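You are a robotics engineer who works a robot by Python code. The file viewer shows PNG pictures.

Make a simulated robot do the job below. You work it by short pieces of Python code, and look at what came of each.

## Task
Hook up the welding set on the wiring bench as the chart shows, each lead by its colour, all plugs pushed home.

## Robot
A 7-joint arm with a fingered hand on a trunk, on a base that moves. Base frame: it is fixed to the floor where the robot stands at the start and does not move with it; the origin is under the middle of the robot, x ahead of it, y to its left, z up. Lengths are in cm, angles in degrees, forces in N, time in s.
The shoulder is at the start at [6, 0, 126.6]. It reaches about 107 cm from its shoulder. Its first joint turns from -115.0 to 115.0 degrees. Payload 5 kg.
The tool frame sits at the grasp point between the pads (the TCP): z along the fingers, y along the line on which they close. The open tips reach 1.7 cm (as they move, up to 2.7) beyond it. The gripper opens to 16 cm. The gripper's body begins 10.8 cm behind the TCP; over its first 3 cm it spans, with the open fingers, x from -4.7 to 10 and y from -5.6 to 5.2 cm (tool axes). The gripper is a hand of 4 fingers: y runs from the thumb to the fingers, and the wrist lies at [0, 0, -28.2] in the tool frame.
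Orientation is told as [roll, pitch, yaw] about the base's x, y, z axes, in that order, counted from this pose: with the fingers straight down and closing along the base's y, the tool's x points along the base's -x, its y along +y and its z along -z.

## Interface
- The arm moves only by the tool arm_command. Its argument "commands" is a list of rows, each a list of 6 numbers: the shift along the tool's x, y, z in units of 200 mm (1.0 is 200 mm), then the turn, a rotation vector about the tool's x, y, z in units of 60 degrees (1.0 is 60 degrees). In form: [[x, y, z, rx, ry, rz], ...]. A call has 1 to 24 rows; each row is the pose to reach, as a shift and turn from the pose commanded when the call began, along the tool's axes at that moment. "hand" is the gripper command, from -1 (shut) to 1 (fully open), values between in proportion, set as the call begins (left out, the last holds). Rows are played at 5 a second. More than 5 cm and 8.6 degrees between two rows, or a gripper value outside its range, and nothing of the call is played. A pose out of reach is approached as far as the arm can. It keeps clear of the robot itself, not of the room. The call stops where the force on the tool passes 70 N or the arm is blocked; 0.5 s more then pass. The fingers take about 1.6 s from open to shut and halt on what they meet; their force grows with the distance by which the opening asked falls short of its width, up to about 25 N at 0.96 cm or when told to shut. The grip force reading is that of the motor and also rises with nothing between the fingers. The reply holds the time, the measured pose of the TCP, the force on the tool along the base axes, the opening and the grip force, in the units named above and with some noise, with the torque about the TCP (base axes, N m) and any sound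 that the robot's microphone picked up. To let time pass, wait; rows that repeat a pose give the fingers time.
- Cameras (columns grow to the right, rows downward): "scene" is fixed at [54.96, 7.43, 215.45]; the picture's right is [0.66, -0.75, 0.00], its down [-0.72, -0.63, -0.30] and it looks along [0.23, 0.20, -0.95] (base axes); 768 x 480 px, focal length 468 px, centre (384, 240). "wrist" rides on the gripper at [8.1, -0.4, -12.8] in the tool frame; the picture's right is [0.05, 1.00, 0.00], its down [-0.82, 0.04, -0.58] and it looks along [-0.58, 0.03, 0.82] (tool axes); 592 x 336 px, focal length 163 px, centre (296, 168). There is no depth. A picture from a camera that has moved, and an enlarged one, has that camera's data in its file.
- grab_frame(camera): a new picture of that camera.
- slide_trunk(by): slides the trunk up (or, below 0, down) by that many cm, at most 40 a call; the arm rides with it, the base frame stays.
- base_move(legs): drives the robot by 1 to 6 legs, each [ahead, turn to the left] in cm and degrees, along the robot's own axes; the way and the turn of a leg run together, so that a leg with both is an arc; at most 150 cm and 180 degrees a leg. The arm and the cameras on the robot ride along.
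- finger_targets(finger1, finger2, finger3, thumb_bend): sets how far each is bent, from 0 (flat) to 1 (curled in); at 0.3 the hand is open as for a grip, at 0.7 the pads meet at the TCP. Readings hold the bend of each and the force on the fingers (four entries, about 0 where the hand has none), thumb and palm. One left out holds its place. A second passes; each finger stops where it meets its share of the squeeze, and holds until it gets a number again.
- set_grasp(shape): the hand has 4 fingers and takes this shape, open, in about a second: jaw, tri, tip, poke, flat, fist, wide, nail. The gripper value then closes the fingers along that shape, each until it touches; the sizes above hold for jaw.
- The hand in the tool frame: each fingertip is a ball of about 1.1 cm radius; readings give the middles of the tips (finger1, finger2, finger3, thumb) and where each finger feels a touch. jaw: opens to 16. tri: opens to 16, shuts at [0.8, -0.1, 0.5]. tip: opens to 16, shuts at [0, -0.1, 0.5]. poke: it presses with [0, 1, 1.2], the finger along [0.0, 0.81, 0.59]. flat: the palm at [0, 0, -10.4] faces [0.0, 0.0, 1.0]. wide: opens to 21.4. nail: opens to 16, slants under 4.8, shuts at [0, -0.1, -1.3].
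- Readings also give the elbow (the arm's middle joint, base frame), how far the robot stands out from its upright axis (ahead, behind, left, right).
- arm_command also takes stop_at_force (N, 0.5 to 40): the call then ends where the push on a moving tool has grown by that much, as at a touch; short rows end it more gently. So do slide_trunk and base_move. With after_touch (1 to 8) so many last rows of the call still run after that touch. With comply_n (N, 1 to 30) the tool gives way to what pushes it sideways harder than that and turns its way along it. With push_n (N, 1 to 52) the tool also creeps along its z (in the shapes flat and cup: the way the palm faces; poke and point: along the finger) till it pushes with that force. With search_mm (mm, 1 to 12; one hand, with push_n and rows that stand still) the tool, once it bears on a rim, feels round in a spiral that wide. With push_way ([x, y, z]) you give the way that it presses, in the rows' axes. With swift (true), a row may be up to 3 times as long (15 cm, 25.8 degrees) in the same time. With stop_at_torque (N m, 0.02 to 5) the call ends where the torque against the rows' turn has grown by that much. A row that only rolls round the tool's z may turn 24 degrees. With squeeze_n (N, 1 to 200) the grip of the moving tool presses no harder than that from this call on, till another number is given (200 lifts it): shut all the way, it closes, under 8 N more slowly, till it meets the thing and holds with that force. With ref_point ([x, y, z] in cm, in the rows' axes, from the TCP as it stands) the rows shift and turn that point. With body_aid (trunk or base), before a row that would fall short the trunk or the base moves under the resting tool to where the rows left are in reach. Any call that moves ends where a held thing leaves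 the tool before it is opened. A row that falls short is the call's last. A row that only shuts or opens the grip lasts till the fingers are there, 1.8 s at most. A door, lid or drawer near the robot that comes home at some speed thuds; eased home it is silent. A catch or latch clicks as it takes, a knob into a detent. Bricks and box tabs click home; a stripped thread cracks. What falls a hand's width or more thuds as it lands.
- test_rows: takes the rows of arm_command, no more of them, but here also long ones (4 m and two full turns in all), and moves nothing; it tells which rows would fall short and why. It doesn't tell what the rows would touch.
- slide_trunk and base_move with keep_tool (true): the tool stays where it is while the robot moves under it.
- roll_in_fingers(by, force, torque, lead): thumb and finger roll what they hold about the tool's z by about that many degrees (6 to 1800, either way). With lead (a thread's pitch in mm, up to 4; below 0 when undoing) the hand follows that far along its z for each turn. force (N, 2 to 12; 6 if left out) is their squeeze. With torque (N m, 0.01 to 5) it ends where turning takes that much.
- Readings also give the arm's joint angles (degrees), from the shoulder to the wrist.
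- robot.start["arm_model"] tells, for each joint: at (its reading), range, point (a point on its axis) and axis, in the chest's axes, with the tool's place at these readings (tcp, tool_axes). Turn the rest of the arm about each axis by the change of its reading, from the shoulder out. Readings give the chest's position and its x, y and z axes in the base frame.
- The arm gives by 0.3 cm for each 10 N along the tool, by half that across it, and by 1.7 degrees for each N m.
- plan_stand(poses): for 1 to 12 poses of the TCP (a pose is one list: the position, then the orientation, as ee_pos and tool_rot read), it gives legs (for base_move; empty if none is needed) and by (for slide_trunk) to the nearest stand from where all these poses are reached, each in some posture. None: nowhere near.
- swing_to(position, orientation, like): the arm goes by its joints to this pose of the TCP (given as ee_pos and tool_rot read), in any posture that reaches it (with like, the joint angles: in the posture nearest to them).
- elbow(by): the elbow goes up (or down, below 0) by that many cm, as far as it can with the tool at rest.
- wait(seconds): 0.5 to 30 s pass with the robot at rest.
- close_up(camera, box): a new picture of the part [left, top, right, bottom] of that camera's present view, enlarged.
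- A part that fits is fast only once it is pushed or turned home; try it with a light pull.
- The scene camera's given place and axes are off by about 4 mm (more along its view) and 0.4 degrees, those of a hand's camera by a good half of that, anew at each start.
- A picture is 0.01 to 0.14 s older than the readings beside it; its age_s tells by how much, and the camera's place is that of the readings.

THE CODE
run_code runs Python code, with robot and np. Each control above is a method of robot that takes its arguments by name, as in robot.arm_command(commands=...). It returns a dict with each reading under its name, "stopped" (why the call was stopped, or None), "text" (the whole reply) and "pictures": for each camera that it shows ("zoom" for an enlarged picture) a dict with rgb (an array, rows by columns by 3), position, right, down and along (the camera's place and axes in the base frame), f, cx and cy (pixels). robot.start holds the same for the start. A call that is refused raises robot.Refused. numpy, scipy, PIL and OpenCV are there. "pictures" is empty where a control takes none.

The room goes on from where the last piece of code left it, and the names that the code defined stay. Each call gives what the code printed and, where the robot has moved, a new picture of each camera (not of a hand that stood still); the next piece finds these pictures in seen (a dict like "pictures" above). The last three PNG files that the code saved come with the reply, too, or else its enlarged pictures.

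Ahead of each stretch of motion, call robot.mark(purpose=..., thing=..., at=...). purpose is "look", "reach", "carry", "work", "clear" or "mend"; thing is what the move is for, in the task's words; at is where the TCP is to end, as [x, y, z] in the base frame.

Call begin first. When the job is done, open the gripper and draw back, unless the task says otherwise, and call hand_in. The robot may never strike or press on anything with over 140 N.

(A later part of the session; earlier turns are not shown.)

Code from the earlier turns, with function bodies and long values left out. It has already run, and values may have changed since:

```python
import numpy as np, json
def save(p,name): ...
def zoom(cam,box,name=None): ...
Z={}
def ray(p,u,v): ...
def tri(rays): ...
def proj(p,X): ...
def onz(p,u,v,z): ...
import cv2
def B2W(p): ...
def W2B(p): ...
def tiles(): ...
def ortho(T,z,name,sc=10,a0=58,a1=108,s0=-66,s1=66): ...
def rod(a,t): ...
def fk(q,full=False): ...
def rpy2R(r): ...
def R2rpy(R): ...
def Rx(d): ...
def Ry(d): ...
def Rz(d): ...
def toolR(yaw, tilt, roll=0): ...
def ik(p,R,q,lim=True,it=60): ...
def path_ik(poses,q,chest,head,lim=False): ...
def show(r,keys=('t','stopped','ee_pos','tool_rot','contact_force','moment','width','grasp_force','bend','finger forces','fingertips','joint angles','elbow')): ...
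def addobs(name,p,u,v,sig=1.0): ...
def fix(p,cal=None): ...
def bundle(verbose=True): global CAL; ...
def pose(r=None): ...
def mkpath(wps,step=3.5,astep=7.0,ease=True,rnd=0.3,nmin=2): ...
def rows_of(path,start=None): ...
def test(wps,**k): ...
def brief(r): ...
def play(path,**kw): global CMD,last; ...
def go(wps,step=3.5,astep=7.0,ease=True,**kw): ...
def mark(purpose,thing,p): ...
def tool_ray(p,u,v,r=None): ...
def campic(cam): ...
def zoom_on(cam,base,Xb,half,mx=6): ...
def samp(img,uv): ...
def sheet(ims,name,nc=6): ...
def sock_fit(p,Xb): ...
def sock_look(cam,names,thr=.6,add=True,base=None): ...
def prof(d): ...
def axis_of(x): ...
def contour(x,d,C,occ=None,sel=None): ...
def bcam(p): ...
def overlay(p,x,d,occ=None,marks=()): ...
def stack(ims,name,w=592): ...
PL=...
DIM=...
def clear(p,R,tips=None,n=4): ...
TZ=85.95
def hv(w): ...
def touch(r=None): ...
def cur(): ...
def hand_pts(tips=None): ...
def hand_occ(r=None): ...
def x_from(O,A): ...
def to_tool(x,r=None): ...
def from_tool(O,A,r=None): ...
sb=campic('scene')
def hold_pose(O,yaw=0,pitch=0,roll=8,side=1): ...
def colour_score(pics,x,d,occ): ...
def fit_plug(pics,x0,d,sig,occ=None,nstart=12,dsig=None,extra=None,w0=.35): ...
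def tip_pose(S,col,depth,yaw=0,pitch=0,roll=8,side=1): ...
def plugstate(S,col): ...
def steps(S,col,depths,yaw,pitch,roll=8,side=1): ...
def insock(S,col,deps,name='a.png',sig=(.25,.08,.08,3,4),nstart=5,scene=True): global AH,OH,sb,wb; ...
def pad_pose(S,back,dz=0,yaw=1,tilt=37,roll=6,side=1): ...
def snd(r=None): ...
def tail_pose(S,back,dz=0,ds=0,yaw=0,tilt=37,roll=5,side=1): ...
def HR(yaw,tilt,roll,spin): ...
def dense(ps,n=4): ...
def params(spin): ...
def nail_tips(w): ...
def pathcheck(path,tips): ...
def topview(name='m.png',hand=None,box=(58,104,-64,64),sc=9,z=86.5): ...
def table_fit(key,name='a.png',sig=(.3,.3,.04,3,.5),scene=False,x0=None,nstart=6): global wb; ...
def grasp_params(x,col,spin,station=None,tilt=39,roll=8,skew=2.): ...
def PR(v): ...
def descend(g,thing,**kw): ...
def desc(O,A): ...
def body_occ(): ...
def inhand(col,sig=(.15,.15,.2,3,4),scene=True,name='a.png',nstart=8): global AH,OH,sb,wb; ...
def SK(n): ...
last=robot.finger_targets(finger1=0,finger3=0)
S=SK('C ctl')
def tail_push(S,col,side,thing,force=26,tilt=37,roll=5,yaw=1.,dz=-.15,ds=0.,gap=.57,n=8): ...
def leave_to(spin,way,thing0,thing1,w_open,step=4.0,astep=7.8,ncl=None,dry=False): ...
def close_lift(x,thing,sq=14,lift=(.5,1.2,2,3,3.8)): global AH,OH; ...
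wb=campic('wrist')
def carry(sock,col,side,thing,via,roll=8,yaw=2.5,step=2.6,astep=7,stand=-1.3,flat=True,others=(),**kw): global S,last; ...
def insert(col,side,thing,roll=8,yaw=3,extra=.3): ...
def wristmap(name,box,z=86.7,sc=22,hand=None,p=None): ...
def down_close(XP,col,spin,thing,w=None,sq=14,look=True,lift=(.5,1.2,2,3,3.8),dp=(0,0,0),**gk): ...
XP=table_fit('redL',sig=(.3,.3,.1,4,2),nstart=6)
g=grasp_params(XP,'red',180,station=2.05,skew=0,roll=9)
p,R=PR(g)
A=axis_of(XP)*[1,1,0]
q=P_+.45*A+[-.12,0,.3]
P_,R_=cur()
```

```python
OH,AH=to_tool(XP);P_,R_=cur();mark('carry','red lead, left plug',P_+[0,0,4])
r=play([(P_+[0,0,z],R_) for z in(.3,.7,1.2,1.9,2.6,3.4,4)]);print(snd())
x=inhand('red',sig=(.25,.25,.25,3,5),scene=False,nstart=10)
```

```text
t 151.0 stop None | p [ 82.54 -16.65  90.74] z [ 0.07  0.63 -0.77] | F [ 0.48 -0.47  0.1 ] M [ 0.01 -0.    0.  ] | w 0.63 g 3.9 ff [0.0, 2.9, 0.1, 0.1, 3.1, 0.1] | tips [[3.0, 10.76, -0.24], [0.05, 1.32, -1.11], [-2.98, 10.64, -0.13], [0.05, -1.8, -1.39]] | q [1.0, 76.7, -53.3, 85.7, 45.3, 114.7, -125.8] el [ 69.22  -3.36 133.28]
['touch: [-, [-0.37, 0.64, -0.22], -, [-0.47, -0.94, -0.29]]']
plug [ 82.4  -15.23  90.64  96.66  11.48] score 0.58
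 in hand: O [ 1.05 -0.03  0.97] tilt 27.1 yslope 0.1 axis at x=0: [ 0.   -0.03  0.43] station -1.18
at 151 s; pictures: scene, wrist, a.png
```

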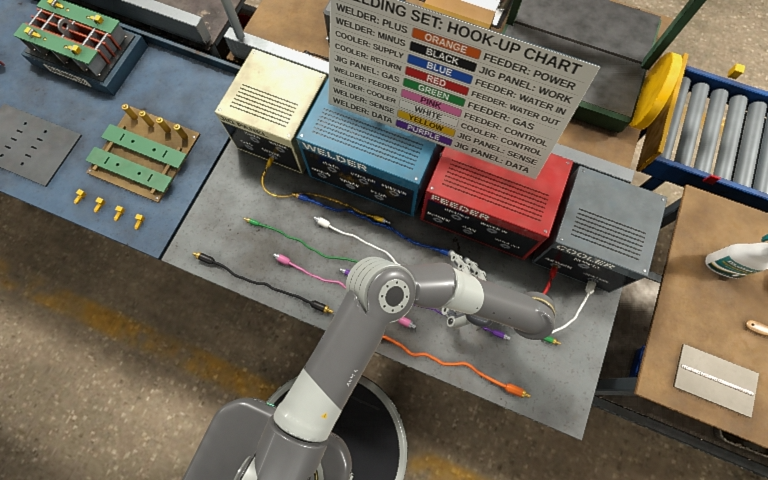

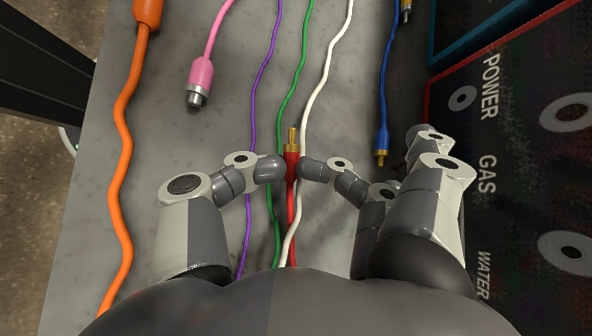

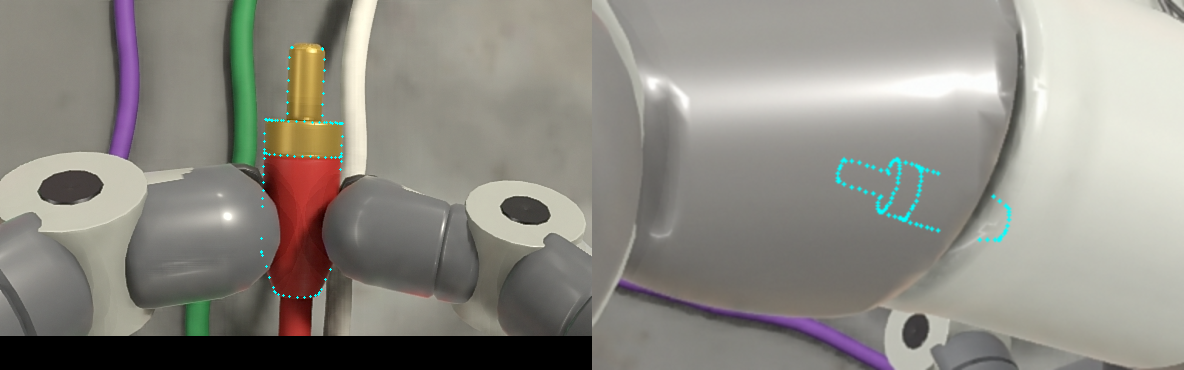

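```python
p0=params(180);g=np.array([92,-24.8,TZ+.62,20,39,-9.5,180]);W=clear(*PR(g))
mark('mend','red lead, left plug',PR(g)[0])
wps=dense([p0,[86,-18,91,65,39,-9,180],[90.5,-23,90.5,30,39,-9,180],g+[0,0,2.4,0,0,0,0]]);path=mkpath(wps,2,6);pathcheck(path,last['fingertips'])
r=play(path);print(snd())
wristmap('a.png',(78,102,-45,-10),hand=[W])
```

```text
panel: [(2.94, 'f1'), (4.92, 'f12'), (7.06, 'f3'), (7.84, 'f11')]  table: [(-0.51, 'f3'), (0.08, 'f2n-'), (0.08, 'thn-'), (0.18, 'thh2'), (0.33, 'th')]
 rows 15 | panel 2.91 (f1,row 12) | table 1.89 (f3,row 14)
t 154.4 stop None | p [ 92.29 -24.9   89.02] z [ 0.64  0.1  -0.77] | F [-0.19  1.01 -0.6 ] M [-0.03 -0.01  0.  ] | w 0.62 g 3.7 ff [0.1, 3.9, 0.0, 0.1, 4.3, 0.1] | tips [[3.03, 9.5, 0.4], [0.0, 1.37, -1.1], [-3.04, 9.62, 0.39], [0.03, -1.68, -1.36]] | q [-15.8, 86.8, -65.1, 104.0, 107.8, 89.8, -62.8] el [ 69.59   7.72 127.22]
['touch: [-, [-0.4, 0.66, -0.08], -, [-0.54, -0.95, -0.23]]']
at 154 s; pictures: scene, wrist, a.png
```

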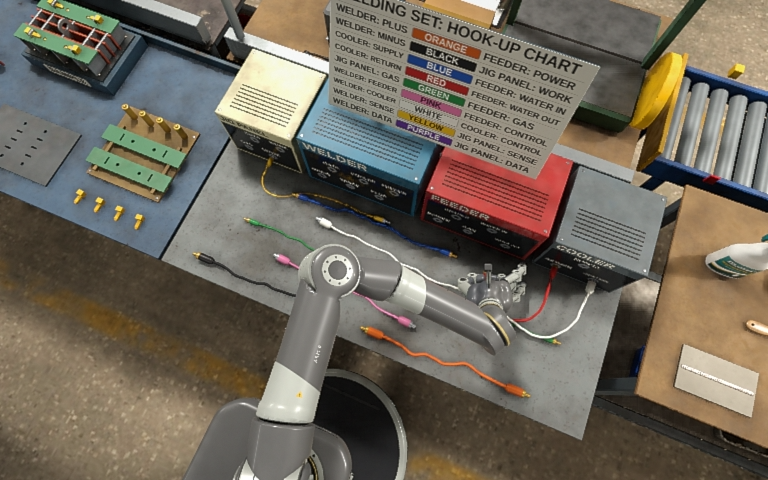

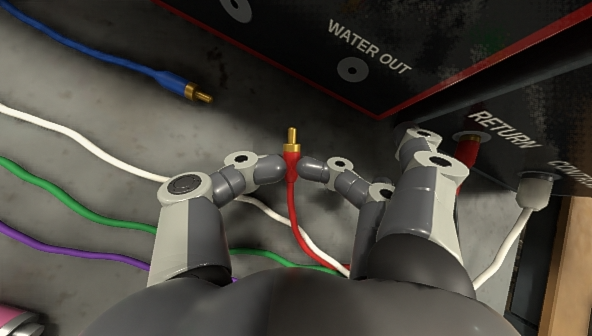

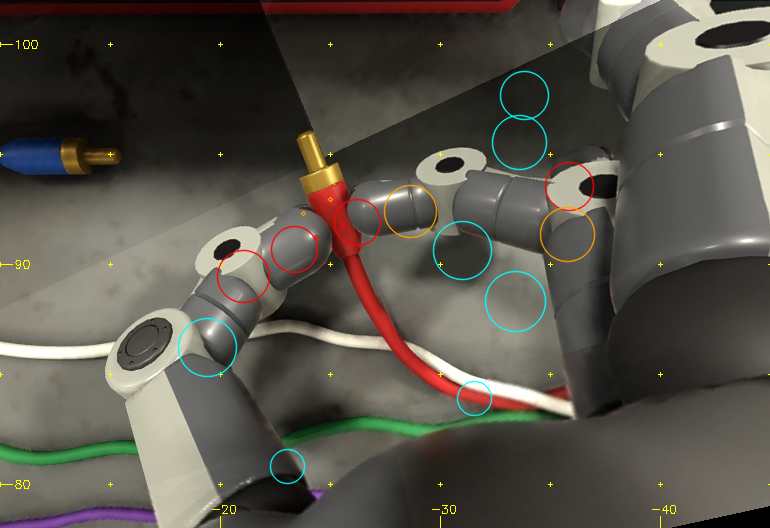

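```python
p,R=PR(g)
r=go([(p+[0,0,1.2],R),(p+[0,0,-.4],R)],step=.4,ease=False,stop_at_force=4,hand=-1,squeeze_n=2);print(snd());print(' above plan by',pose()[0]-p)
P_,R_=pose();A=np.array([np.cos(np.radians(20)),np.sin(np.radians(20)),0])
r=play([(P_,R_),(P_+[0,0,-.1],R_),(np.r_[(P_-.4*A)[:2],p[2]+.15],R_),(np.r_[(P_-.7*A)[:2],p[2]+.15],R_)],hand=hv(1.7));print(snd())
PL['redL']=[93.5,-24.3,20];XP=table_fit('redL',sig=(.4,.4,.1,8,2),nstart=8)
g=grasp_params(XP,'red',180,station=2.2,skew=0,roll=9);p,R=PR(g);print(g,p-pose()[0]);W=clear(p,R)
```

```text
t 156.6 stop stopped in row 8: the force on the tool changed by as much as was asked; the commanded pose now lies on the row's line, as far along as the tool got | p [ 92.15 -24.81  86.83] z [ 0.64  0.1  -0.77] | F [0.25 0.44 1.  ] M [ 0.01 -0.01  0.01] | w 0.78 g 2.1 ff [0.1, 2.2, 0.0, 0.0, 2.1, 0.0] | tips [[3.02, 11.93, -0.92], [0.0, 1.37, -1.1], [-2.97, 11.53, -0.67], [0.03, -1.68, -1.36]] | q [-15.0, 88.5, -63.2, 102.8, 110.1, 88.6, -63.6] el [ 69.4    7.14 126.04]
['touch: [-, [-0.23, 0.59, -0.69], -, [-0.42, -0.74, -0.52]]', "stopped in row 8: the force on the tool changed by as much as was asked; the commanded pose now lies on the row's line, as far along as the tool got"]
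 above plan by [0.05 0.12 0.3 ]
t 158.5 stop None | p [ 91.48 -25.09  86.59] z [ 0.64  0.1  -0.77] | F [0.54 0.98 1.7 ] M [0.02 0.05 0.01] | w 1.6 g 0.0 ff [0.0, 0.0, 0.0, 0.0, 0.8, 0.0] | tips [[3.02, 11.93, -0.92], [0.03, 1.76, -1.02], [-2.97, 11.53, -0.67], [0.05, -2.31, -1.4]] | q [-14.8, 88.4, -63.0, 103.6, 110.0, 89.2, -64.7] el [ 69.31   7.04 126.1 ]
['touch: [-, -, -, [-0.55, -1.77, -0.45]]']
redL [ 93.26 -23.66  86.68  28.45  -1.84] moved [-0.24  0.64 -0.12  8.45 -1.84] score 0.58
[ 91.32 -24.71  86.57  28.45  39.    -9.   180.  ] [-0.04  0.27 -0.06]
 panel: [(2.19, 'f1'), (4.32, 'f12'), (6.03, 'f3'), (7.55, 'f11')]  table: [(-0.05, 'f3'), (0.01, 'thn-'), (0.06, 'f2n-'), (0.15, 'thh2'), (0.28, 'th')]
at 159 s; pictures: scene, wrist, a.png
```

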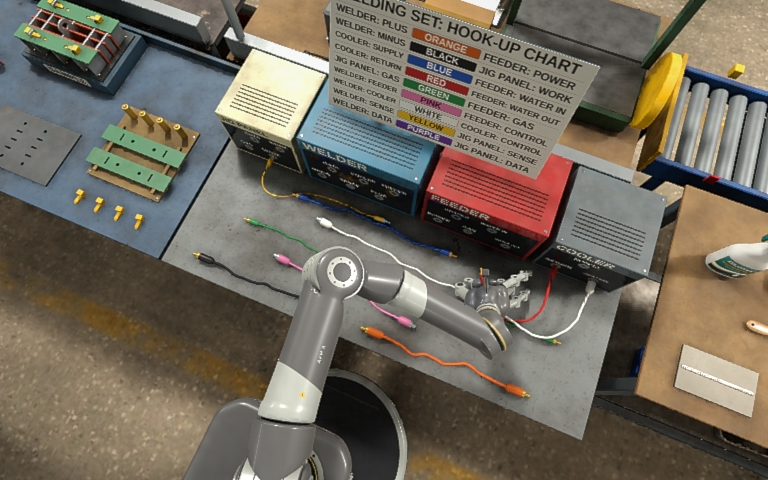

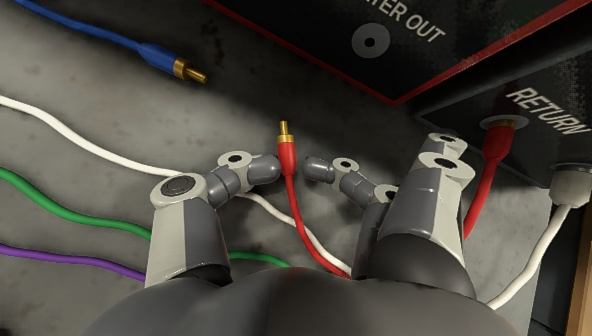

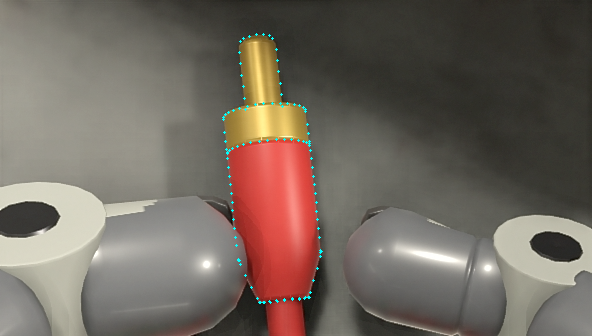

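```python
r=close_lift(XP,'red lead, left plug',14,(.5,1.2,2,3,3.8));print(snd())
A0=np.array([np.cos(np.radians(37)),0,np.sin(np.radians(37))]);AH=A0;OH=np.array([0,-.15,-.2])+2.35*A0
x=inhand('red',sig=(.25,.25,.2,4,3),name='b.png')
if last['width']>.4 and not r['stopped']:r=carry('F wout','red',-1,'red lead, left plug',[],others=['F gas','F win'],step=2,astep=5)
```

```text
t 160.2 stop None | p [ 91.49 -25.09  86.62] z [ 0.64  0.1  -0.77] | F [ 0.38 -0.13  1.8 ] M [-0.05 -0.03 -0.01] | w 0.65 g 5.8 ff [0.0, 6.4, 0.7, 0.0, 6.5, 0.0] | tips [[3.0, 10.77, -0.2], [0.02, 1.13, -1.21], [-2.94, 11.09, -0.46], [-0.07, -1.97, -1.38]] | q [-14.8, 88.4, -63.0, 103.6, 109.9, 89.3, -64.8] el [ 69.31   7.04 126.1 ]
['mean force: [-0.18, 0.18, 0.72]', 'touch: [-, [-0.17, 0.41, -0.53], [-3.56, 10.88, 0.27], [0.16, -1.21, -0.36]]']
t 161.8 stop None | p [ 91.49 -24.98  90.52] z [ 0.63  0.09 -0.77] | F [-0.35  1.17 -0.3 ] M [0.02 0.03 0.02] | w 0.59 g 6.4 ff [0.1, 4.9, 0.0, 0.1, 5.2, 0.0] | tips [[2.98, 9.55, 0.49], [0.08, 1.15, -1.08], [-2.94, 9.43, 0.39], [-0.07, -1.97, -1.38]] | q [-16.0, 85.3, -65.7, 105.8, 106.1, 90.9, -63.9] el [ 69.13   7.5  128.71]
['touch: [-, [-0.14, 0.4, -0.16], -, [-0.04, -1.1, -0.29]]']
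plug [ 93.57 -23.82  90.57  24.76   6.85] score 0.47
 in hand: O [ 1.9  -0.36  1.39] tilt 31.3 yslope -3.4 axis at x=0: [ 0.   -0.23  0.23] station -2.22
 rows 8 | panel 1.84 (camR,row 7) | table 4.06 (thn-,row 0)
t 165.2 stop None | p [ 96.69 -26.78  91.2 ] z [ 0.51 -0.17 -0.84] | F [ 0.28  0.22 -0.3 ] M [-0.   -0.01  0.04] | w 12.65 g 5.2 ff [0.1, 4.9, 0.0, 0.0, 4.8, 0.0] | tips [[2.96, 11.72, -0.9], [0.08, 1.15, -1.08], [-2.96, 11.66, -0.9], [-0.07, -1.97, -1.38]] | q [-23.2, 85.9, -70.3, 97.8, 103.9, 64.1, -13.1] el [ 68.08  12.7  128.26]
['touch: [-, [-0.2, 0.38, -0.31], -, [0.03, -1.02, -0.24]]']
plug [ 99.01 -26.41  91.23  -1.59   5.04] score 0.44
 in hand: O [ 1.99 -0.6   1.09] tilt 26.1 yslope -3.6 axis at x=0: [ 0.   -0.46  0.12] station -2.22
wrist F wout d [ 0.03 -0.47] R 1.468 inl 1.00 ok
wrist F gas d [0.01 0.13] R 1.453 inl 0.24 skip
wrist F win d [ 0.22 -0.28] R 1.475 inl 1.00 ok
rms 0.34 {'scene': array([-0.28,  0.14, -0.35, -0.13,  0.04,  0.17]), 'wrist': array([ 0.33, -0.19, -0.13, -0.3 , -0.05, -0.01])} []
[101.74 -26.58  90.96]
 tip-socket [-1.24  0.13  0.41] yaw,pitch [-1.59  5.04]
at 165 s; pictures: scene, wrist, b.png, a.png
```

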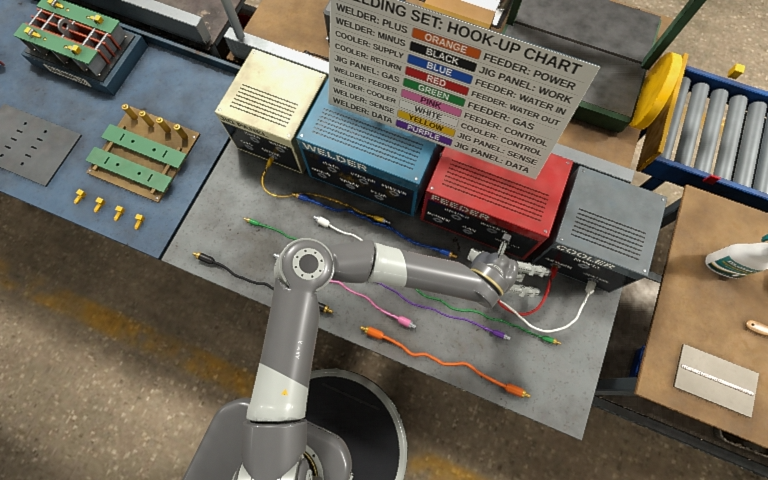

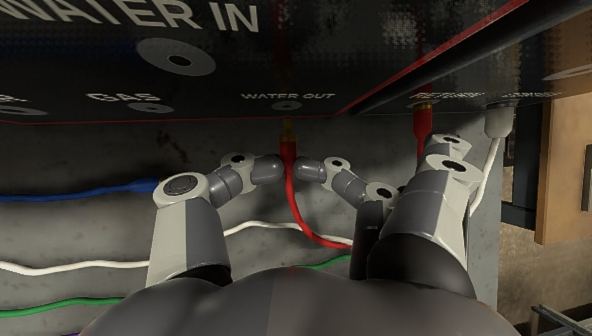

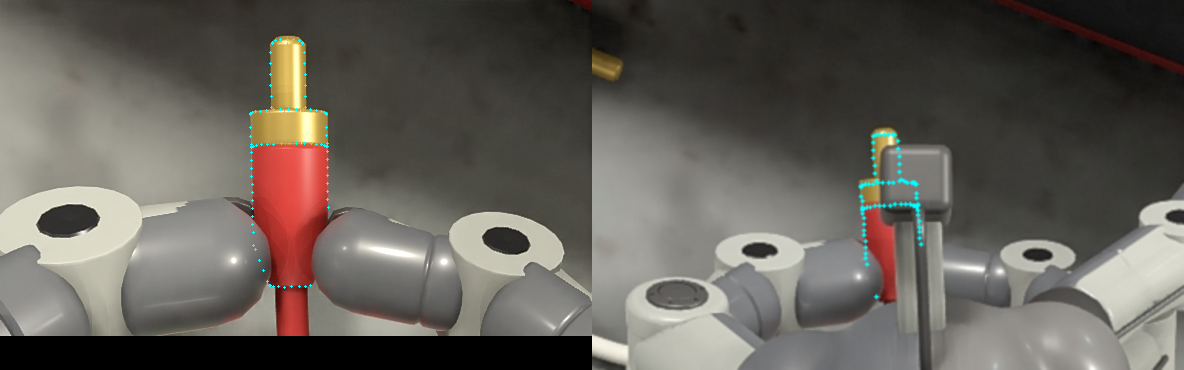

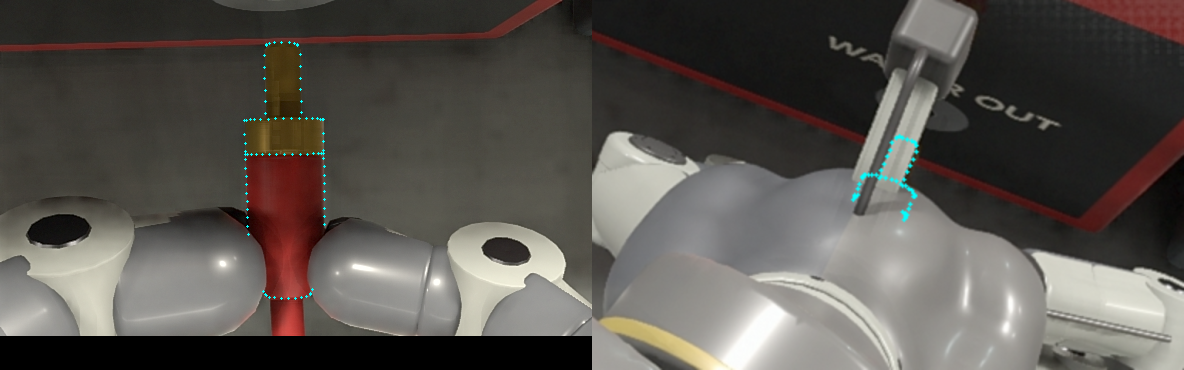

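```python
import re
def touches(r=None):
    r=r or last;l=[l for l in r['text'].split('\n') if l.startswith('touch')]
    return eval(re.sub(r'-(?=[,\]])','None',l[0][6:])) if l else [None]*4
def body_occ():
    P_,R_=pose();return hand_occ()+[(P_+R_@np.array(c),r) for c,r in[([0,0,-13],5.2),([0,-2.5,-12],3.6),([0,2.5,-12],3.6),([0,0,-19],4.5),([8.3,-.4,-13.6],1.9),([6.2,-.3,-14.5],1.3),([4.5,-.3,-15],1.3)]]
def inhand(col,sig=(.15,.15,.2,3,4),scene=True,name='a.png',nstart=8):
    global OH,AH,wb,sb
    wb=campic('wrist');x0=from_tool(OH,AH);d=DIM[col];B=AH[0]>0
    pw=zoom_on('wrist',wb,x0[:3]-(d[2]-d[0])/2*axis_of(x0),(d[2]+d[0])/2+.9 if B else 1.3+d[3])
    sb=campic('scene');ps=zoom_on('scene',sb,x0[:3],4);P_,R_=pose();occ=body_occ();ho=hand_occ()
    tc=touches();t=np.array(last['fingertips']);mid=(t[1]+t[3])/2;sg=.6
    if tc[1] and tc[3]:
        m=(np.array(tc[1])+tc[3])/2;n_=np.cross(AH,[0,1,0]);h=(m-mid)@n_;sg=.15
        if np.linalg.norm(np.array(tc[1])-t[1])+np.linalg.norm(np.array(tc[3])-t[3])<2.2:m=m+n_*h*d[3]/.9;sg=.25
        mid=m
    def extra(y):
        O,A=R_.T@(y[:3]-P_),R_.T@axis_of(y);e=O+((mid-O)@A)*A-mid
        return [e[1]/.2,e[0]/sg,e[2]/sg]
    res=[]
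    for pics in ([[pw],[pw,ps]] if scene else [[pw]]):
        x,d,sc=fit_plug(pics,x0,d,sig,occ if len(pics)>1 else ho,nstart=nstart,w0=.2,extra=extra);res.append((sc,x));print('plug',x,'score %.2f'%sc,'n',len(pics))
    x=res[-1][1] if res[-1][0]>res[0][0]-.05 else res[0][1];OH,AH=to_tool(x);desc(OH,AH)
    u,v=np.clip(proj(bcam(ps),x[:3]).astype(int),[192,120],[576,360])
    stack([overlay(pw,x,d,ho),cv2.resize(overlay(ps,x,d,occ)[v-120:v+120,u-192:u+192],None,fx=2,fy=2)],name);return x
x=inhand('red');plugstate(S,'red')
for nm,(pp,u,v) in {'feeder':(Z['s2'],462,230),'welder':(Z['s1'],305,128),'cooler':(Z['s2'],488,248),'jig':(Z['s1'],285,135)}.items():
    o_,d_=ray(fix(pp),u,v);o_,d_=W2B(o_),W2B(d_);print(nm,o_+d_*(101.75-o_[0])/d_[0])
for pt in(0,4):
    p,R=tip_pose(S,'red',.95,-2,pt,8,-1);clear(p,R);print(p+R@np.array([10,0,-12.5]),p+R@np.array([8.05,0,-12.9]))
```

```text
plug [ 99.02 -26.44  91.26  -2.28   5.05] score 0.62 n 1
plug [ 99.02 -26.41  91.32  -1.94   4.97] score 0.46 n 2
 in hand: O [ 2.02 -0.58  1.08] tilt 26.2 yslope -3.0 axis at x=0: [ 0.   -0.46  0.08] station -2.25
 tip-socket [-1.23  0.09  0.44] yaw,pitch [-2.28  5.05]
feeder [101.75 -33.35 107.42]
welder [101.75  34.04 109.5 ]
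cooler [101.75 -35.81 106.06]
jig [101.75  36.23 106.97]
 panel: [(-1.64, 'camR'), (-1.25, 'camL'), (0.48, 'f1'), (1.21, 'f12')]  table: [(4.71, 'f2n-'), (4.73, 'thn-'), (5.0, 'thh2'), (5.01, 'th'), (5.15, 'f3')]
[102.38 -25.03 106.6 ] [100.46 -24.93 106.09]
 panel: [(-0.67, 'camR'), (-0.24, 'camL'), (0.75, 'f1'), (1.61, 'f12')]  table: [(4.44, 'f2n-'), (4.44, 'thn-'), (4.66, 'f3'), (4.71, 'thh2'), (4.74, 'th')]
[101.29 -24.99 106.57] [ 99.41 -24.9  105.93]
at 165 s; pictures: a.png
```

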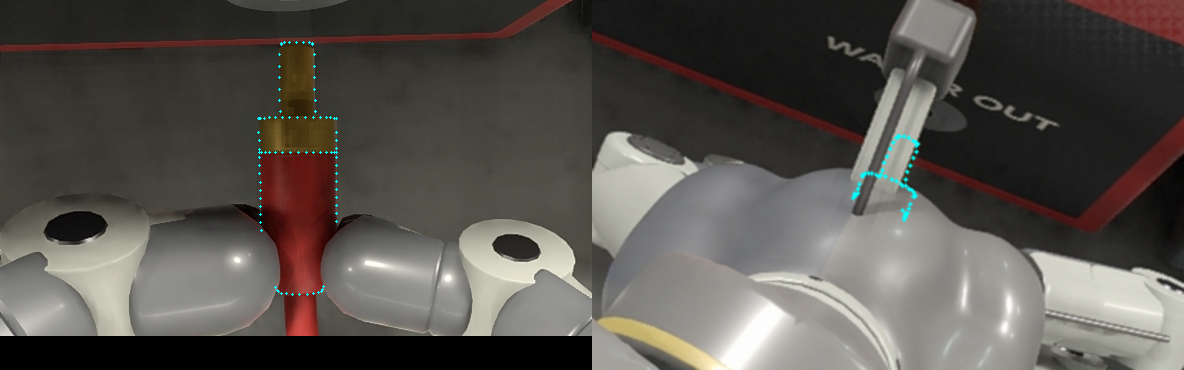

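```python
def insert(col,side,thing,roll=8,yaw=3,extra=.3,pitch=0):
    Lp=DIM[col][0];d0=plugstate(S,col)[0];end=Lp*.62+extra
    deps=[x_ for x_ in (-1.2,-.8,-.5,-.25,0,.2,.4,.6,.8,1.0,1.2) if d0+.1<x_<end-.1]+[end,end]
    path=[hold_pose(S+[d_,0,0]-Lp*axis_of([0,0,0,yaw*side,pitch]),yaw*side,pitch,roll,side) for d_ in deps];mark('work',thing,path[-1][0]);clear(*path[-1],n=2)
    r=play(path,stop_at_force=7);print(snd());plugstate(S,col)
    x=insock(S,col,[0,Lp*.62],sig=(.15,.08,.08,3,3),nstart=4);return r
def insock(S,col,deps,name='a.png',sig=(.25,.08,.08,3,4),nstart=5):
    global OH,AH,wb,sb
    wb=campic('wrist');sb=campic('scene');d=DIM[col];occ=body_occ();ho=hand_occ();B=AH[0]>0
    pw=zoom_on('wrist',wb,S+[-d[2]/2-.3,0,0],d[2]/2+1.3 if B else 1.5+d[3]);ps=zoom_on('scene',sb,S+[-1.5,0,0],3);xs=[]
    for dep in deps:
        x,d,sc=fit_plug([pw] if B else [pw,ps],[S[0]-d[0]+dep,S[1],S[2],0,0],d,sig,ho if B else occ,nstart=nstart,w0=.2);xs.append((sc,x))
    sc,x=max(xs,key=lambda t:t[0]);OH,AH=to_tool(x);print('gap %.2f'%(S[0]-x[0]),'score %.2f'%sc,[(round(float(S[0]-b[0]),2),round(float(a),2)) for a,b in xs]);plugstate(S,col);desc(OH,AH)
    u,v=np.clip(proj(bcam(ps),S+[-1.5,0,0]).astype(int),[112,70],[656,410])
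    im=cv2.resize((255*(np.asarray(ps['rgb'])[v-70:v+70,u-112:u+112]/255)**.55).astype(np.uint8),None,fx=3,fy=3,interpolation=cv2.INTER_CUBIC)
    for a,b in (proj(bcam(ps),contour(x,d,bcam(ps)['position'],occ)[0][::2])-[u-112,v-70])*3:cv2.circle(im,(int(a),int(b)),1,(0,255,255),-1)
    stack([overlay(pw,x,d,ho),im],name);return x
r=insert('red',-1,'red lead, left plug',yaw=1,pitch=5,extra=.15)
```

```text
tip-socket [-1.23  0.09  0.44] yaw,pitch [-2.28  5.05]
 panel: [(-0.5, 'camR'), (-0.13, 'camL')]  table: [(4.33, 'f2n-'), (4.33, 'thn-'), (4.5, 'f3')]
t 167.5 stop None | p [ 98.79 -26.97  90.74] z [ 0.51 -0.16 -0.84] | F [-1.74  0.15 -0.4 ] M [-0.03  0.03  0.05] | w 12.65 g 6.0 ff [0.0, 5.4, 0.0, 0.0, 5.9, 0.0] | tips [[2.96, 11.72, -0.9], [0.08, 1.15, -1.08], [-2.96, 11.66, -0.9], [-0.07, -1.97, -1.38]] | q [-21.1, 86.5, -70.1, 93.0, 102.4, 63.4, -11.3] el [ 68.6   11.31 127.75]
['touch: [-, [-0.4, 0.35, -0.21], -, [0.03, -1.23, -0.1]]']
 tip-socket [ 0.86 -0.   -0.04] yaw,pitch [-0.79  4.84]
gap 0.58 score 0.33 [(1.5, 0.26), (0.58, 0.33)]
 tip-socket [ 0.92  0.04 -0.04] yaw,pitch [0.26 0.78]
 in hand: O [ 2.12 -0.58  1.01] tilt 30.1 yslope -4.6 axis at x=0: [ 0.   -0.39 -0.22] station -2.46
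at 168 s; pictures: scene, wrist, a.png
```

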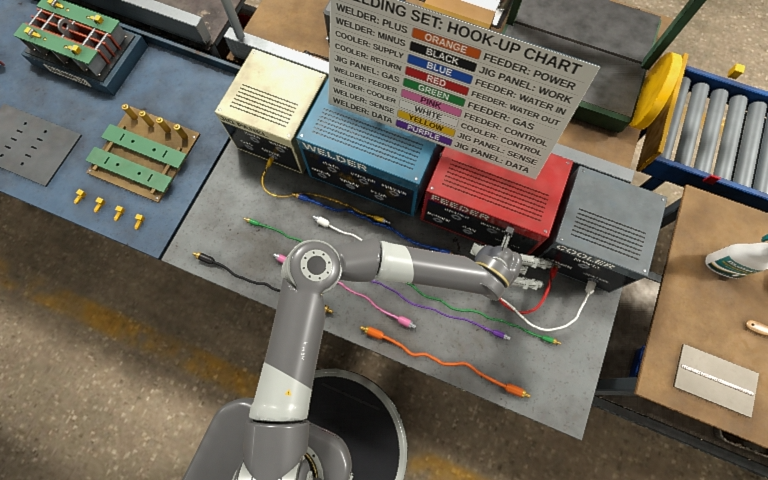

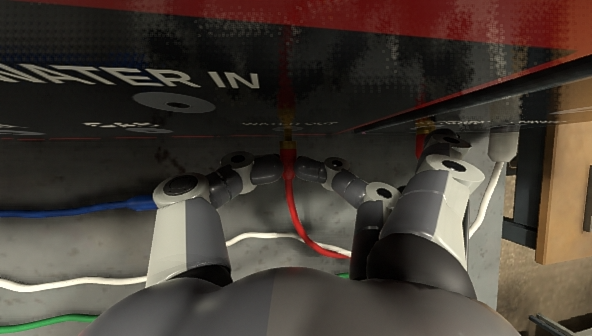

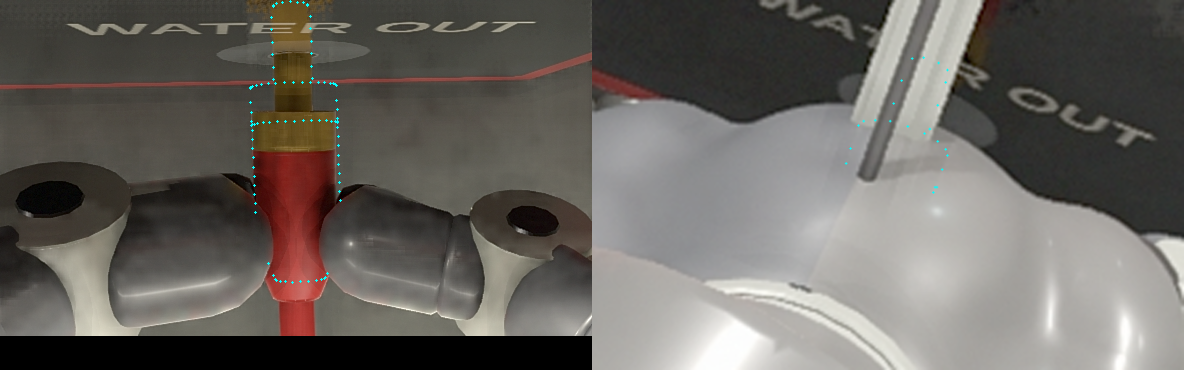

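```python
x=insock(S,'red',[.25,.45],sig=(.15,.08,.1,3,5),nstart=8)
clear(*pose())
```

```text
gap 1.02 score 0.60 [(1.04, 0.59), (1.02, 0.6)]
 tip-socket [ 0.47  0.02 -0.06] yaw,pitch [-0.43  6.63]
 in hand: O [ 1.65 -0.56  0.93] tilt 24.4 yslope -3.1 axis at x=0: [ 0.   -0.47  0.19] station -1.81
 panel: [(-0.3, 'camR'), (0.05, 'camL'), (0.64, 'f1'), (1.57, 'f12')]  table: [(4.3, 'thn-'), (4.31, 'f2n-'), (4.49, 'f3'), (4.57, 'thh2'), (4.6, 'th')]
at 168 s; pictures: a.png
```

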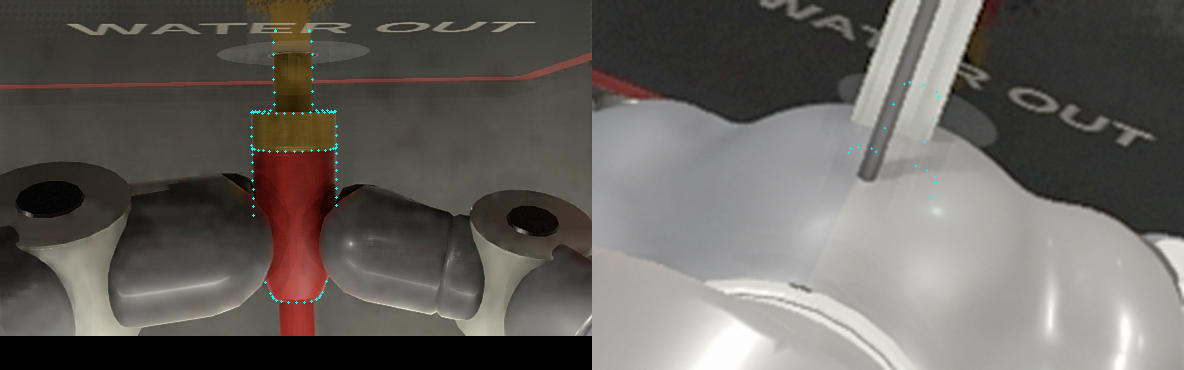

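```python
r=tail_push(S,'red',-1,'red lead, left plug',force=28,roll=8,gap=1.02,dz=-.25,n=10)
x=insock(S,'red',[.5,.9,1.5],sig=(.15,.03,.03,2,3),nstart=3)
```

```text
t 169.0 stop None | p [ 96.45 -26.79  89.58] z [ 0.6  -0.12 -0.79] | F [0.25 0.44 0.7 ] M [0.   0.   0.01] | w 2.31 g 0.1 ff [0.0, 0.1, 0.1, 0.0, 0.0, 0.0] | tips [[2.96, 12.32, -1.24], [-0.05, 2.2, -1.11], [-3.04, 12.42, -1.44], [-0.02, -2.48, -1.38]] | q [-21.4, 87.4, -67.4, 100.1, 114.1, 68.3, -28.5] el [ 68.58  11.29 127.23]
 off by [-0.11 -0.08  0.14]
t 173.0 stop None | p [ 97.34 -26.97  89.58] z [ 0.59 -0.13 -0.79] | F [-30.08   3.32   0.8 ] M [-0.08 -0.19  0.1 ] | w 0.09 g 24.9 ff [0.2, 12.5, 0.1, 0.0, 8.4, 0.1] | tips [[2.99, 10.29, 0.21], [-0.02, 0.79, -1.25], [-3.02, 9.55, 0.4], [0.02, -1.44, -1.41]] | q [-20.7, 87.4, -67.3, 97.7, 113.1, 66.4, -26.4] el [ 68.51  10.83 126.67]
['mean force: [-27.02, -5.69, 0.17]', 'touch: [-, [0.59, 0.12, -0.36], -, [0.67, -0.43, -0.27]]']
gap 0.84 score 0.57 [(0.84, 0.57), (0.74, 0.57), (0.1, 0.28)]
 tip-socket [ 0.66  0.1  -0.02] yaw,pitch [1.21 0.24]
 in hand: O [ 3.7  -0.32  0.98] tilt 36.0 yslope -2.2 axis at x=0: [ 0.   -0.14 -1.7 ] station -4.57
at 173 s; pictures: scene, wrist, a.png
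```

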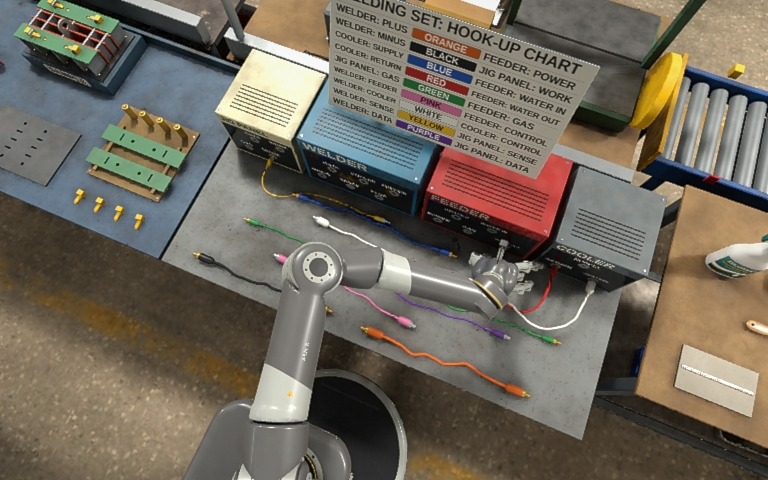

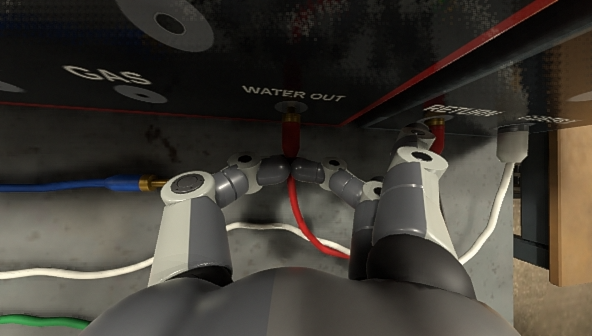

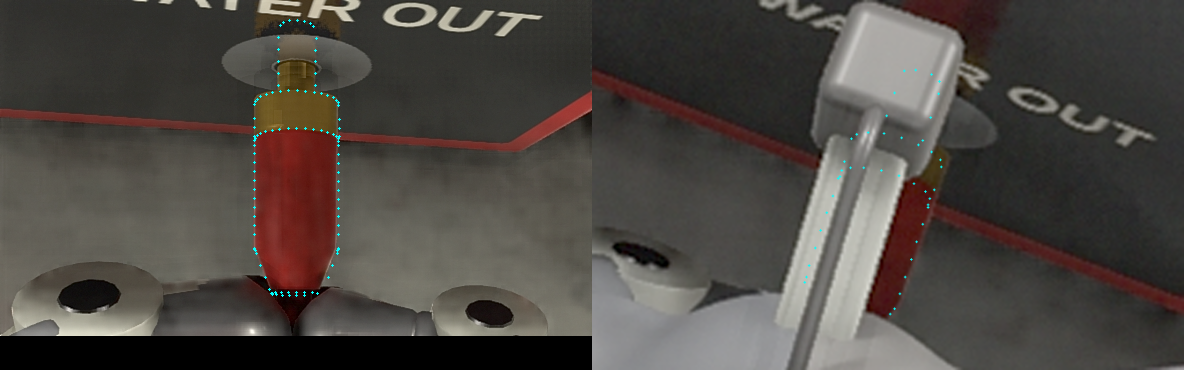

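```python
P_,R_=cur()
r=play([(P_+[0,.15,0],R_)]*7,push_n=38,push_way=list(R_.T@[1,0,0]));print(snd())
x=insock(S,'red',[.7,1.5],sig=(.15,.03,.03,2,3),nstart=3)
```

```text
t 174.6 stop None | p [ 97.84 -27.06  89.58] z [ 0.59 -0.13 -0.79] | F [-38.78   3.46   1.8 ] M [-0.   -0.23  0.1 ] | w 0.29 g 25.6 ff [0.0, 20.9, 0.0, 0.0, 8.1, 0.1] | tips [[2.99, 10.29, 0.21], [-0.01, 0.82, -1.36], [-3.02, 9.55, 0.4], [-0.04, -1.47, -1.49]] | q [-20.4, 87.4, -67.3, 96.5, 112.8, 65.5, -25.1] el [ 68.48  10.98 127.07]
['mean force: [-31.33, -7.37, 1.61]', 'touch: [-, [0.6, 0.06, -0.53], -, [0.8, -0.57, -0.31]]', 'heard: snap']
gap 0.07 score 0.54 [(0.83, 0.34), (0.07, 0.54)]
 tip-socket [1.43 0.09 0.07] yaw,pitch [0.16 3.45]
 in hand: O [ 3.92 -0.44  1.12] tilt 33.0 yslope -0.9 axis at x=0: [-0.   -0.36 -1.42] station -4.68
at 175 s; pictures: scene, wrist, a.png
```

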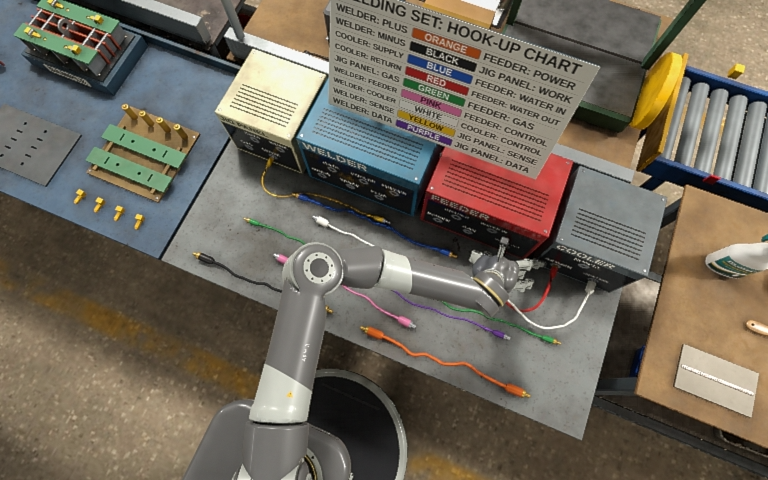

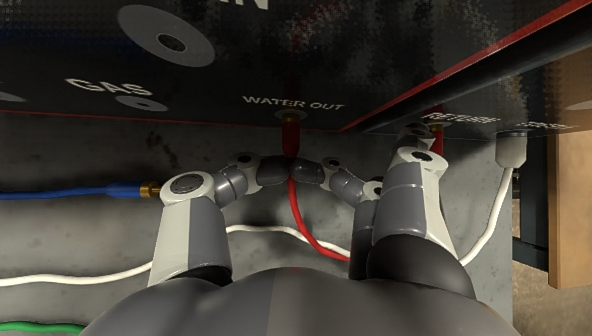

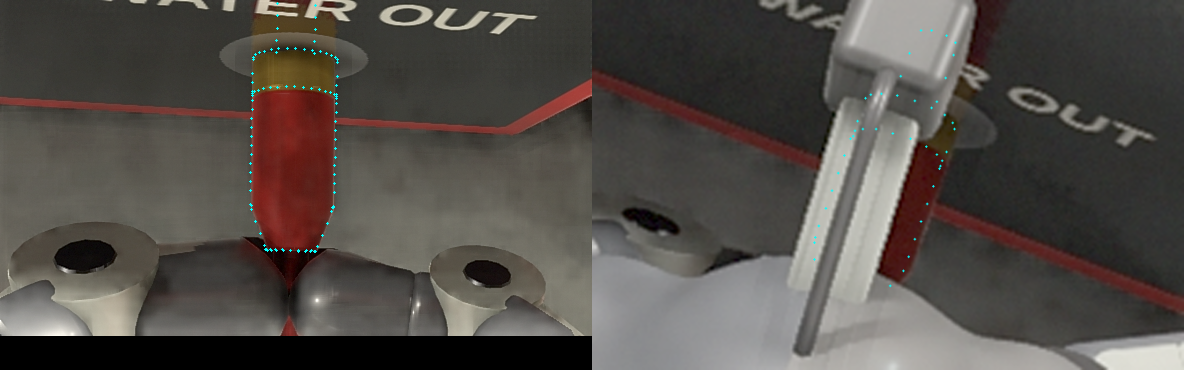

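```python
way=[[92.5,-22,96,-15,38,-8,180],[94,-12,92,-56,39,-8,180]]
g=np.array([95,-11.9,TZ+.62,-56,39,-8,180]);W=clear(*PR(g),tips=nail_tips(2.7))
leave_to(180,way,'','',2.7,dry=True)
r=leave_to(180,way,'red lead, left plug','blue lead, right plug',2.7)
XP=table_fit('blueR',nstart=6);sock_look('wrist',['F gas','F ctl','F power','F win'],base=wb);bundle(False)
wristmap('b.png',(78,102,-28,4),hand=[W])
```

```text
panel: [(0.97, 'thh1'), (1.84, 'thh2'), (2.51, 'camR'), (2.72, 'palm1')]  table: [(-0.05, 'thn-'), (0.16, 'thh2'), (0.23, 'f2n-'), (0.24, 'th'), (0.5, 'f3')]
 rows 9 | panel 1.97 (thh1,row 8) | table 5.38 (thn-,row 8)
10 rows: every row is in reach
fingertips at the last pose, as now bent (base frame): [[89.6, 9.3, 95.3], [92.6, 18.7, 93.5], [86.2, 12.2, 91.3], [93.9, 20.6, 93.3]]
 rows 9 | panel 1.97 (thh1,row 8) | table 5.38 (thn-,row 8)
t 176.0 stop None | p [ 93.71 -22.51  95.2 ] z [ 0.58 -0.24 -0.78] | F [-0.25 -0.44 -0.7 ] M [-0.03 -0.01 -0.02] | w 2.78 g 0.0 ff [0.0, 0.0, 0.1, 0.0, 0.0, 0.0] | tips [[2.95, 12.48, -1.56], [0.01, 2.51, -1.04], [-3.01, 12.27, -1.31], [-0.02, -2.54, -1.4]] | q [-33.4, 80.9, -69.6, 112.1, 114.6, 59.6, -14.8] el [ 65.17  18.99 132.1 ]
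t 178.2 stop None | p [ 94.22 -12.18  92.26] z [ 0.26 -0.59 -0.77] | F [-0.54 -0.35  1.1 ] M [-0.02 -0.    0.06] | w 2.8 g 0.0 ff [0.1, 0.0, 0.0, 0.0, 0.0, 0.1] | tips [[2.95, 12.48, -1.56], [-0.04, 2.52, -1.16], [-3.01, 12.27, -1.31], [-0.02, -2.54, -1.4]] | q [-51.4, 89.4, -72.2, 97.4, 59.0, 41.9, 99.7] el [ 58.21  28.75 125.73]
blueR [ 94.92 -13.87  86.79 -89.69   0.01] moved [-0.08  0.24 -0.01  0.37  0.01] score 0.64
wrist F gas d [ 0.02 -0.11] R 1.430 inl 1.00 ok
wrist F ctl d [ 0.   -0.12] R 1.428 inl 1.00 ok
wrist F power d [ 0.05 -0.17] R 1.434 inl 0.90 ok
rms 0.34 {'scene': array([-0.31,  0.16, -0.34, -0.13,  0.05,  0.16]), 'wrist': array([ 0.33, -0.2 , -0.12, -0.3 , -0.05, -0.01])} []
at 178 s; pictures: scene, wrist, a.png, b.png
```

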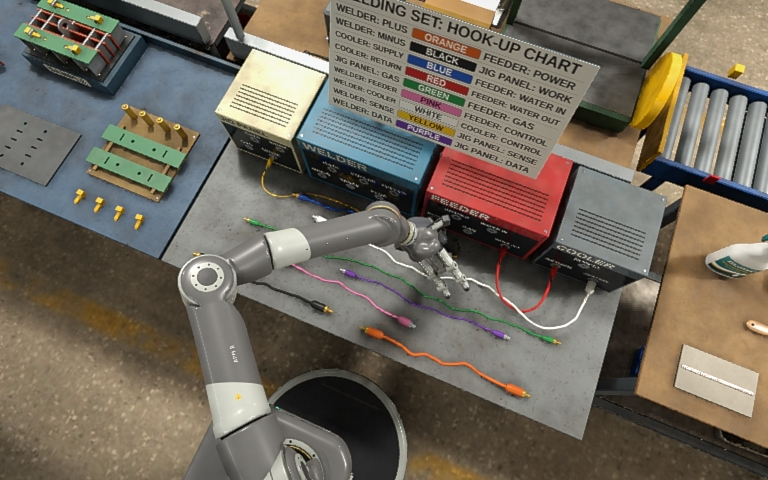

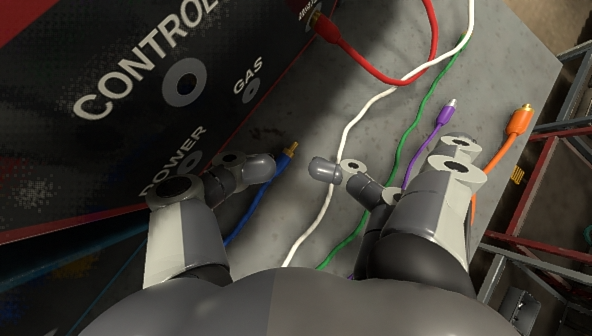

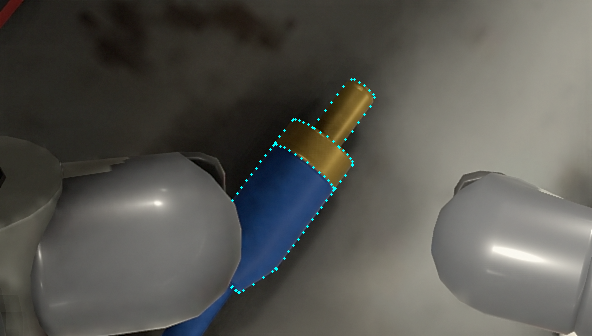

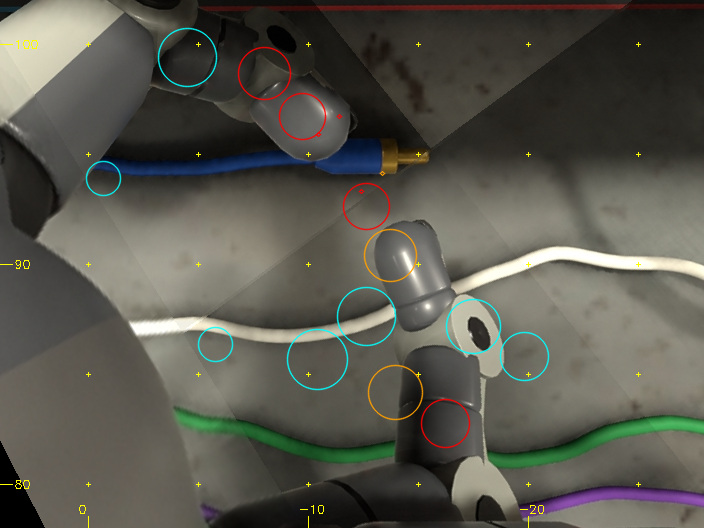

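```python
def rake(XP,col,spin,thing,yaw0,yaw1,da,t0=1.8,t1=2.1,w0=3.0,w1=1.75,tilt=39,roll=8,da0=0):
    side=1 if spin==0 else -1;c=XP[:3]-t0*axis_of(XP);g=np.array([c[0]+da0,c[1],TZ+.62,yaw0,tilt,side*roll,spin]);p,R=PR(g)
    clear(p,R,tips=nail_tips(w0));mark('reach',thing,p)
    r=go([(p+[0,0,2.4],R),(p+[0,0,1.4],R)],step=1.8,astep=5,hand=hv(w0))
    r=go([(p+[0,0,-.5],R)],step=.35,ease=False,stop_at_force=3.5);print(snd());e=pose()[0]-p;print(' above plan by',e)
    if e[2]>.5:return None
    g2=g.copy();c=XP[:3]-t1*axis_of(XP);g2[:4]=[c[0]+da,c[1],TZ+.62+max(e[2],0)+.08,yaw1];clear(*PR(g2),tips=nail_tips(w0))
    gm=(g+g2)/2;gm[2]=g2[2];gm[3]=g[3]+(g2[3]-g[3])*.35
    r=go([PR(gm)],step=.5,astep=3,ease=False,hand=hv((w0+w1)/2-.1));r=go([PR(g2)],step=.5,astep=3,hand=hv(w1));print(snd())
    return g2
g2=rake(XP,'blue',180,'blue lead, right plug',-56,-68,-1.6)
if g2 is not None:
    A=axis_of([0,0,0,-72,0]);O=g2[:3]+2.2*A;PL['blueR']=[O[0],O[1],-72];XP=table_fit('blueR',sig=(.4,.5,.05,8,1),nstart=10)
    g=grasp_params(XP,'blue',180,station=2.2,skew=0);print(g,PR(g)[0]-pose()[0]);desc(*to_tool(XP))
```

```text
panel: [(0.93, 'thh1'), (1.81, 'thh2'), (2.6, 'camR'), (2.81, 'palm1')]  table: [(-0.07, 'thn-'), (0.14, 'thh2'), (0.22, 'th'), (0.26, 'f2n-'), (0.5, 'f3')]
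t 179.4 stop None | p [ 94.82 -12.18  87.81] z [ 0.27 -0.58 -0.77] | F [ 0.22 -0.6   0.6 ] M [0.01 0.01 0.02] | w 2.93 g 0.1 ff [0.1, 0.0, 0.0, 0.0, 0.0, 0.0] | tips [[2.95, 12.48, -1.56], [-0.02, 2.5, -1.11], [-3.01, 12.27, -1.31], [0.02, -2.77, -1.41]] | q [-49.7, 92.7, -69.5, 94.2, 62.0, 39.4, 101.5] el [ 59.15  27.84 123.73]
t 181.1 stop stopped in row 6: the force on the tool changed by as much as was asked; the commanded pose now lies on the row's line, as far along as the tool got | p [ 94.82 -12.02  86.66] z [ 0.26 -0.58 -0.77] | F [-0.95 -0.63  2.1 ] M [ 0.03 -0.05  0.01] | w 2.93 g 0.1 ff [0.1, 0.1, 0.1, 0.0, 1.4, 0.0] | tips [[2.95, 12.48, -1.56], [-0.02, 2.5, -1.11], [-3.01, 12.27, -1.31], [0.02, -2.77, -1.41]] | q [-49.4, 94.0, -69.1, 93.0, 62.0, 39.4, 103.2] el [ 58.78  27.89 122.61]
['touch: [-, -, -, [-0.81, -2.85, -0.26]]', "stopped in row 6: the force on the tool changed by as much as was asked; the commanded pose now lies on the row's line, as far along as the tool got"]
 above plan by [0.02 0.18 0.13]
 panel: [(1.08, 'thh1'), (2.67, 'thh2'), (3.2, 'palm1'), (3.96, 'camR')]  table: [(0.14, 'thn-'), (0.35, 'thh2'), (0.43, 'th'), (0.47, 'f2n-'), (0.71, 'f3')]
t 182.0 stop None | p [ 94.2  -12.17  86.84] z [ 0.22 -0.6  -0.77] | F [-0.16 -0.16 -0.3 ] M [0.03 0.01 0.  ] | w 1.98 g 0.1 ff [0.1, 0.0, 0.0, 0.0, 0.1, 0.0] | tips [[3.02, 12.42, -1.39], [-0.01, 1.89, -1.24], [-3.04, 11.71, -0.85], [0.04, -2.31, -1.4]] | q [-50.2, 95.9, -71.0, 92.1, 58.2, 43.8, 108.5] el [ 58.24  27.51 121.47]
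t 183.4 stop None | p [ 93.1  -11.83  86.77] z [ 0.14 -0.62 -0.77] | F [-0.86  0.92  0.3 ] M [-0.02  0.02  0.01] | w 1.84 g 0.0 ff [0.1, 0.0, 0.0, 0.0, 0.1, 0.0] | tips [[2.95, 12.53, -1.47], [0.05, 1.96, -1.23], [-3.03, 12.51, -1.56], [-0.07, -2.23, -1.46]] | q [-50.3, 98.2, -73.5, 89.2, 52.2, 52.2, 117.1] el [ 58.31  27.74 120.07]
[]
blueR [ 93.67 -13.81  86.79 -69.83  -0.06] moved [-0.32  0.04 -0.01  2.17 -0.06] score 0.35
[ 92.91 -11.75  86.57 -69.83  39.    -8.   180.  ] [-0.32 -0.02 -0.24]
 in hand: O [1.6  0.23 1.29] tilt 39.0 yslope 2.0 axis at x=0: [0.   0.15 0.  ] station -2.05
at 184 s; pictures: scene, wrist, a.png
```

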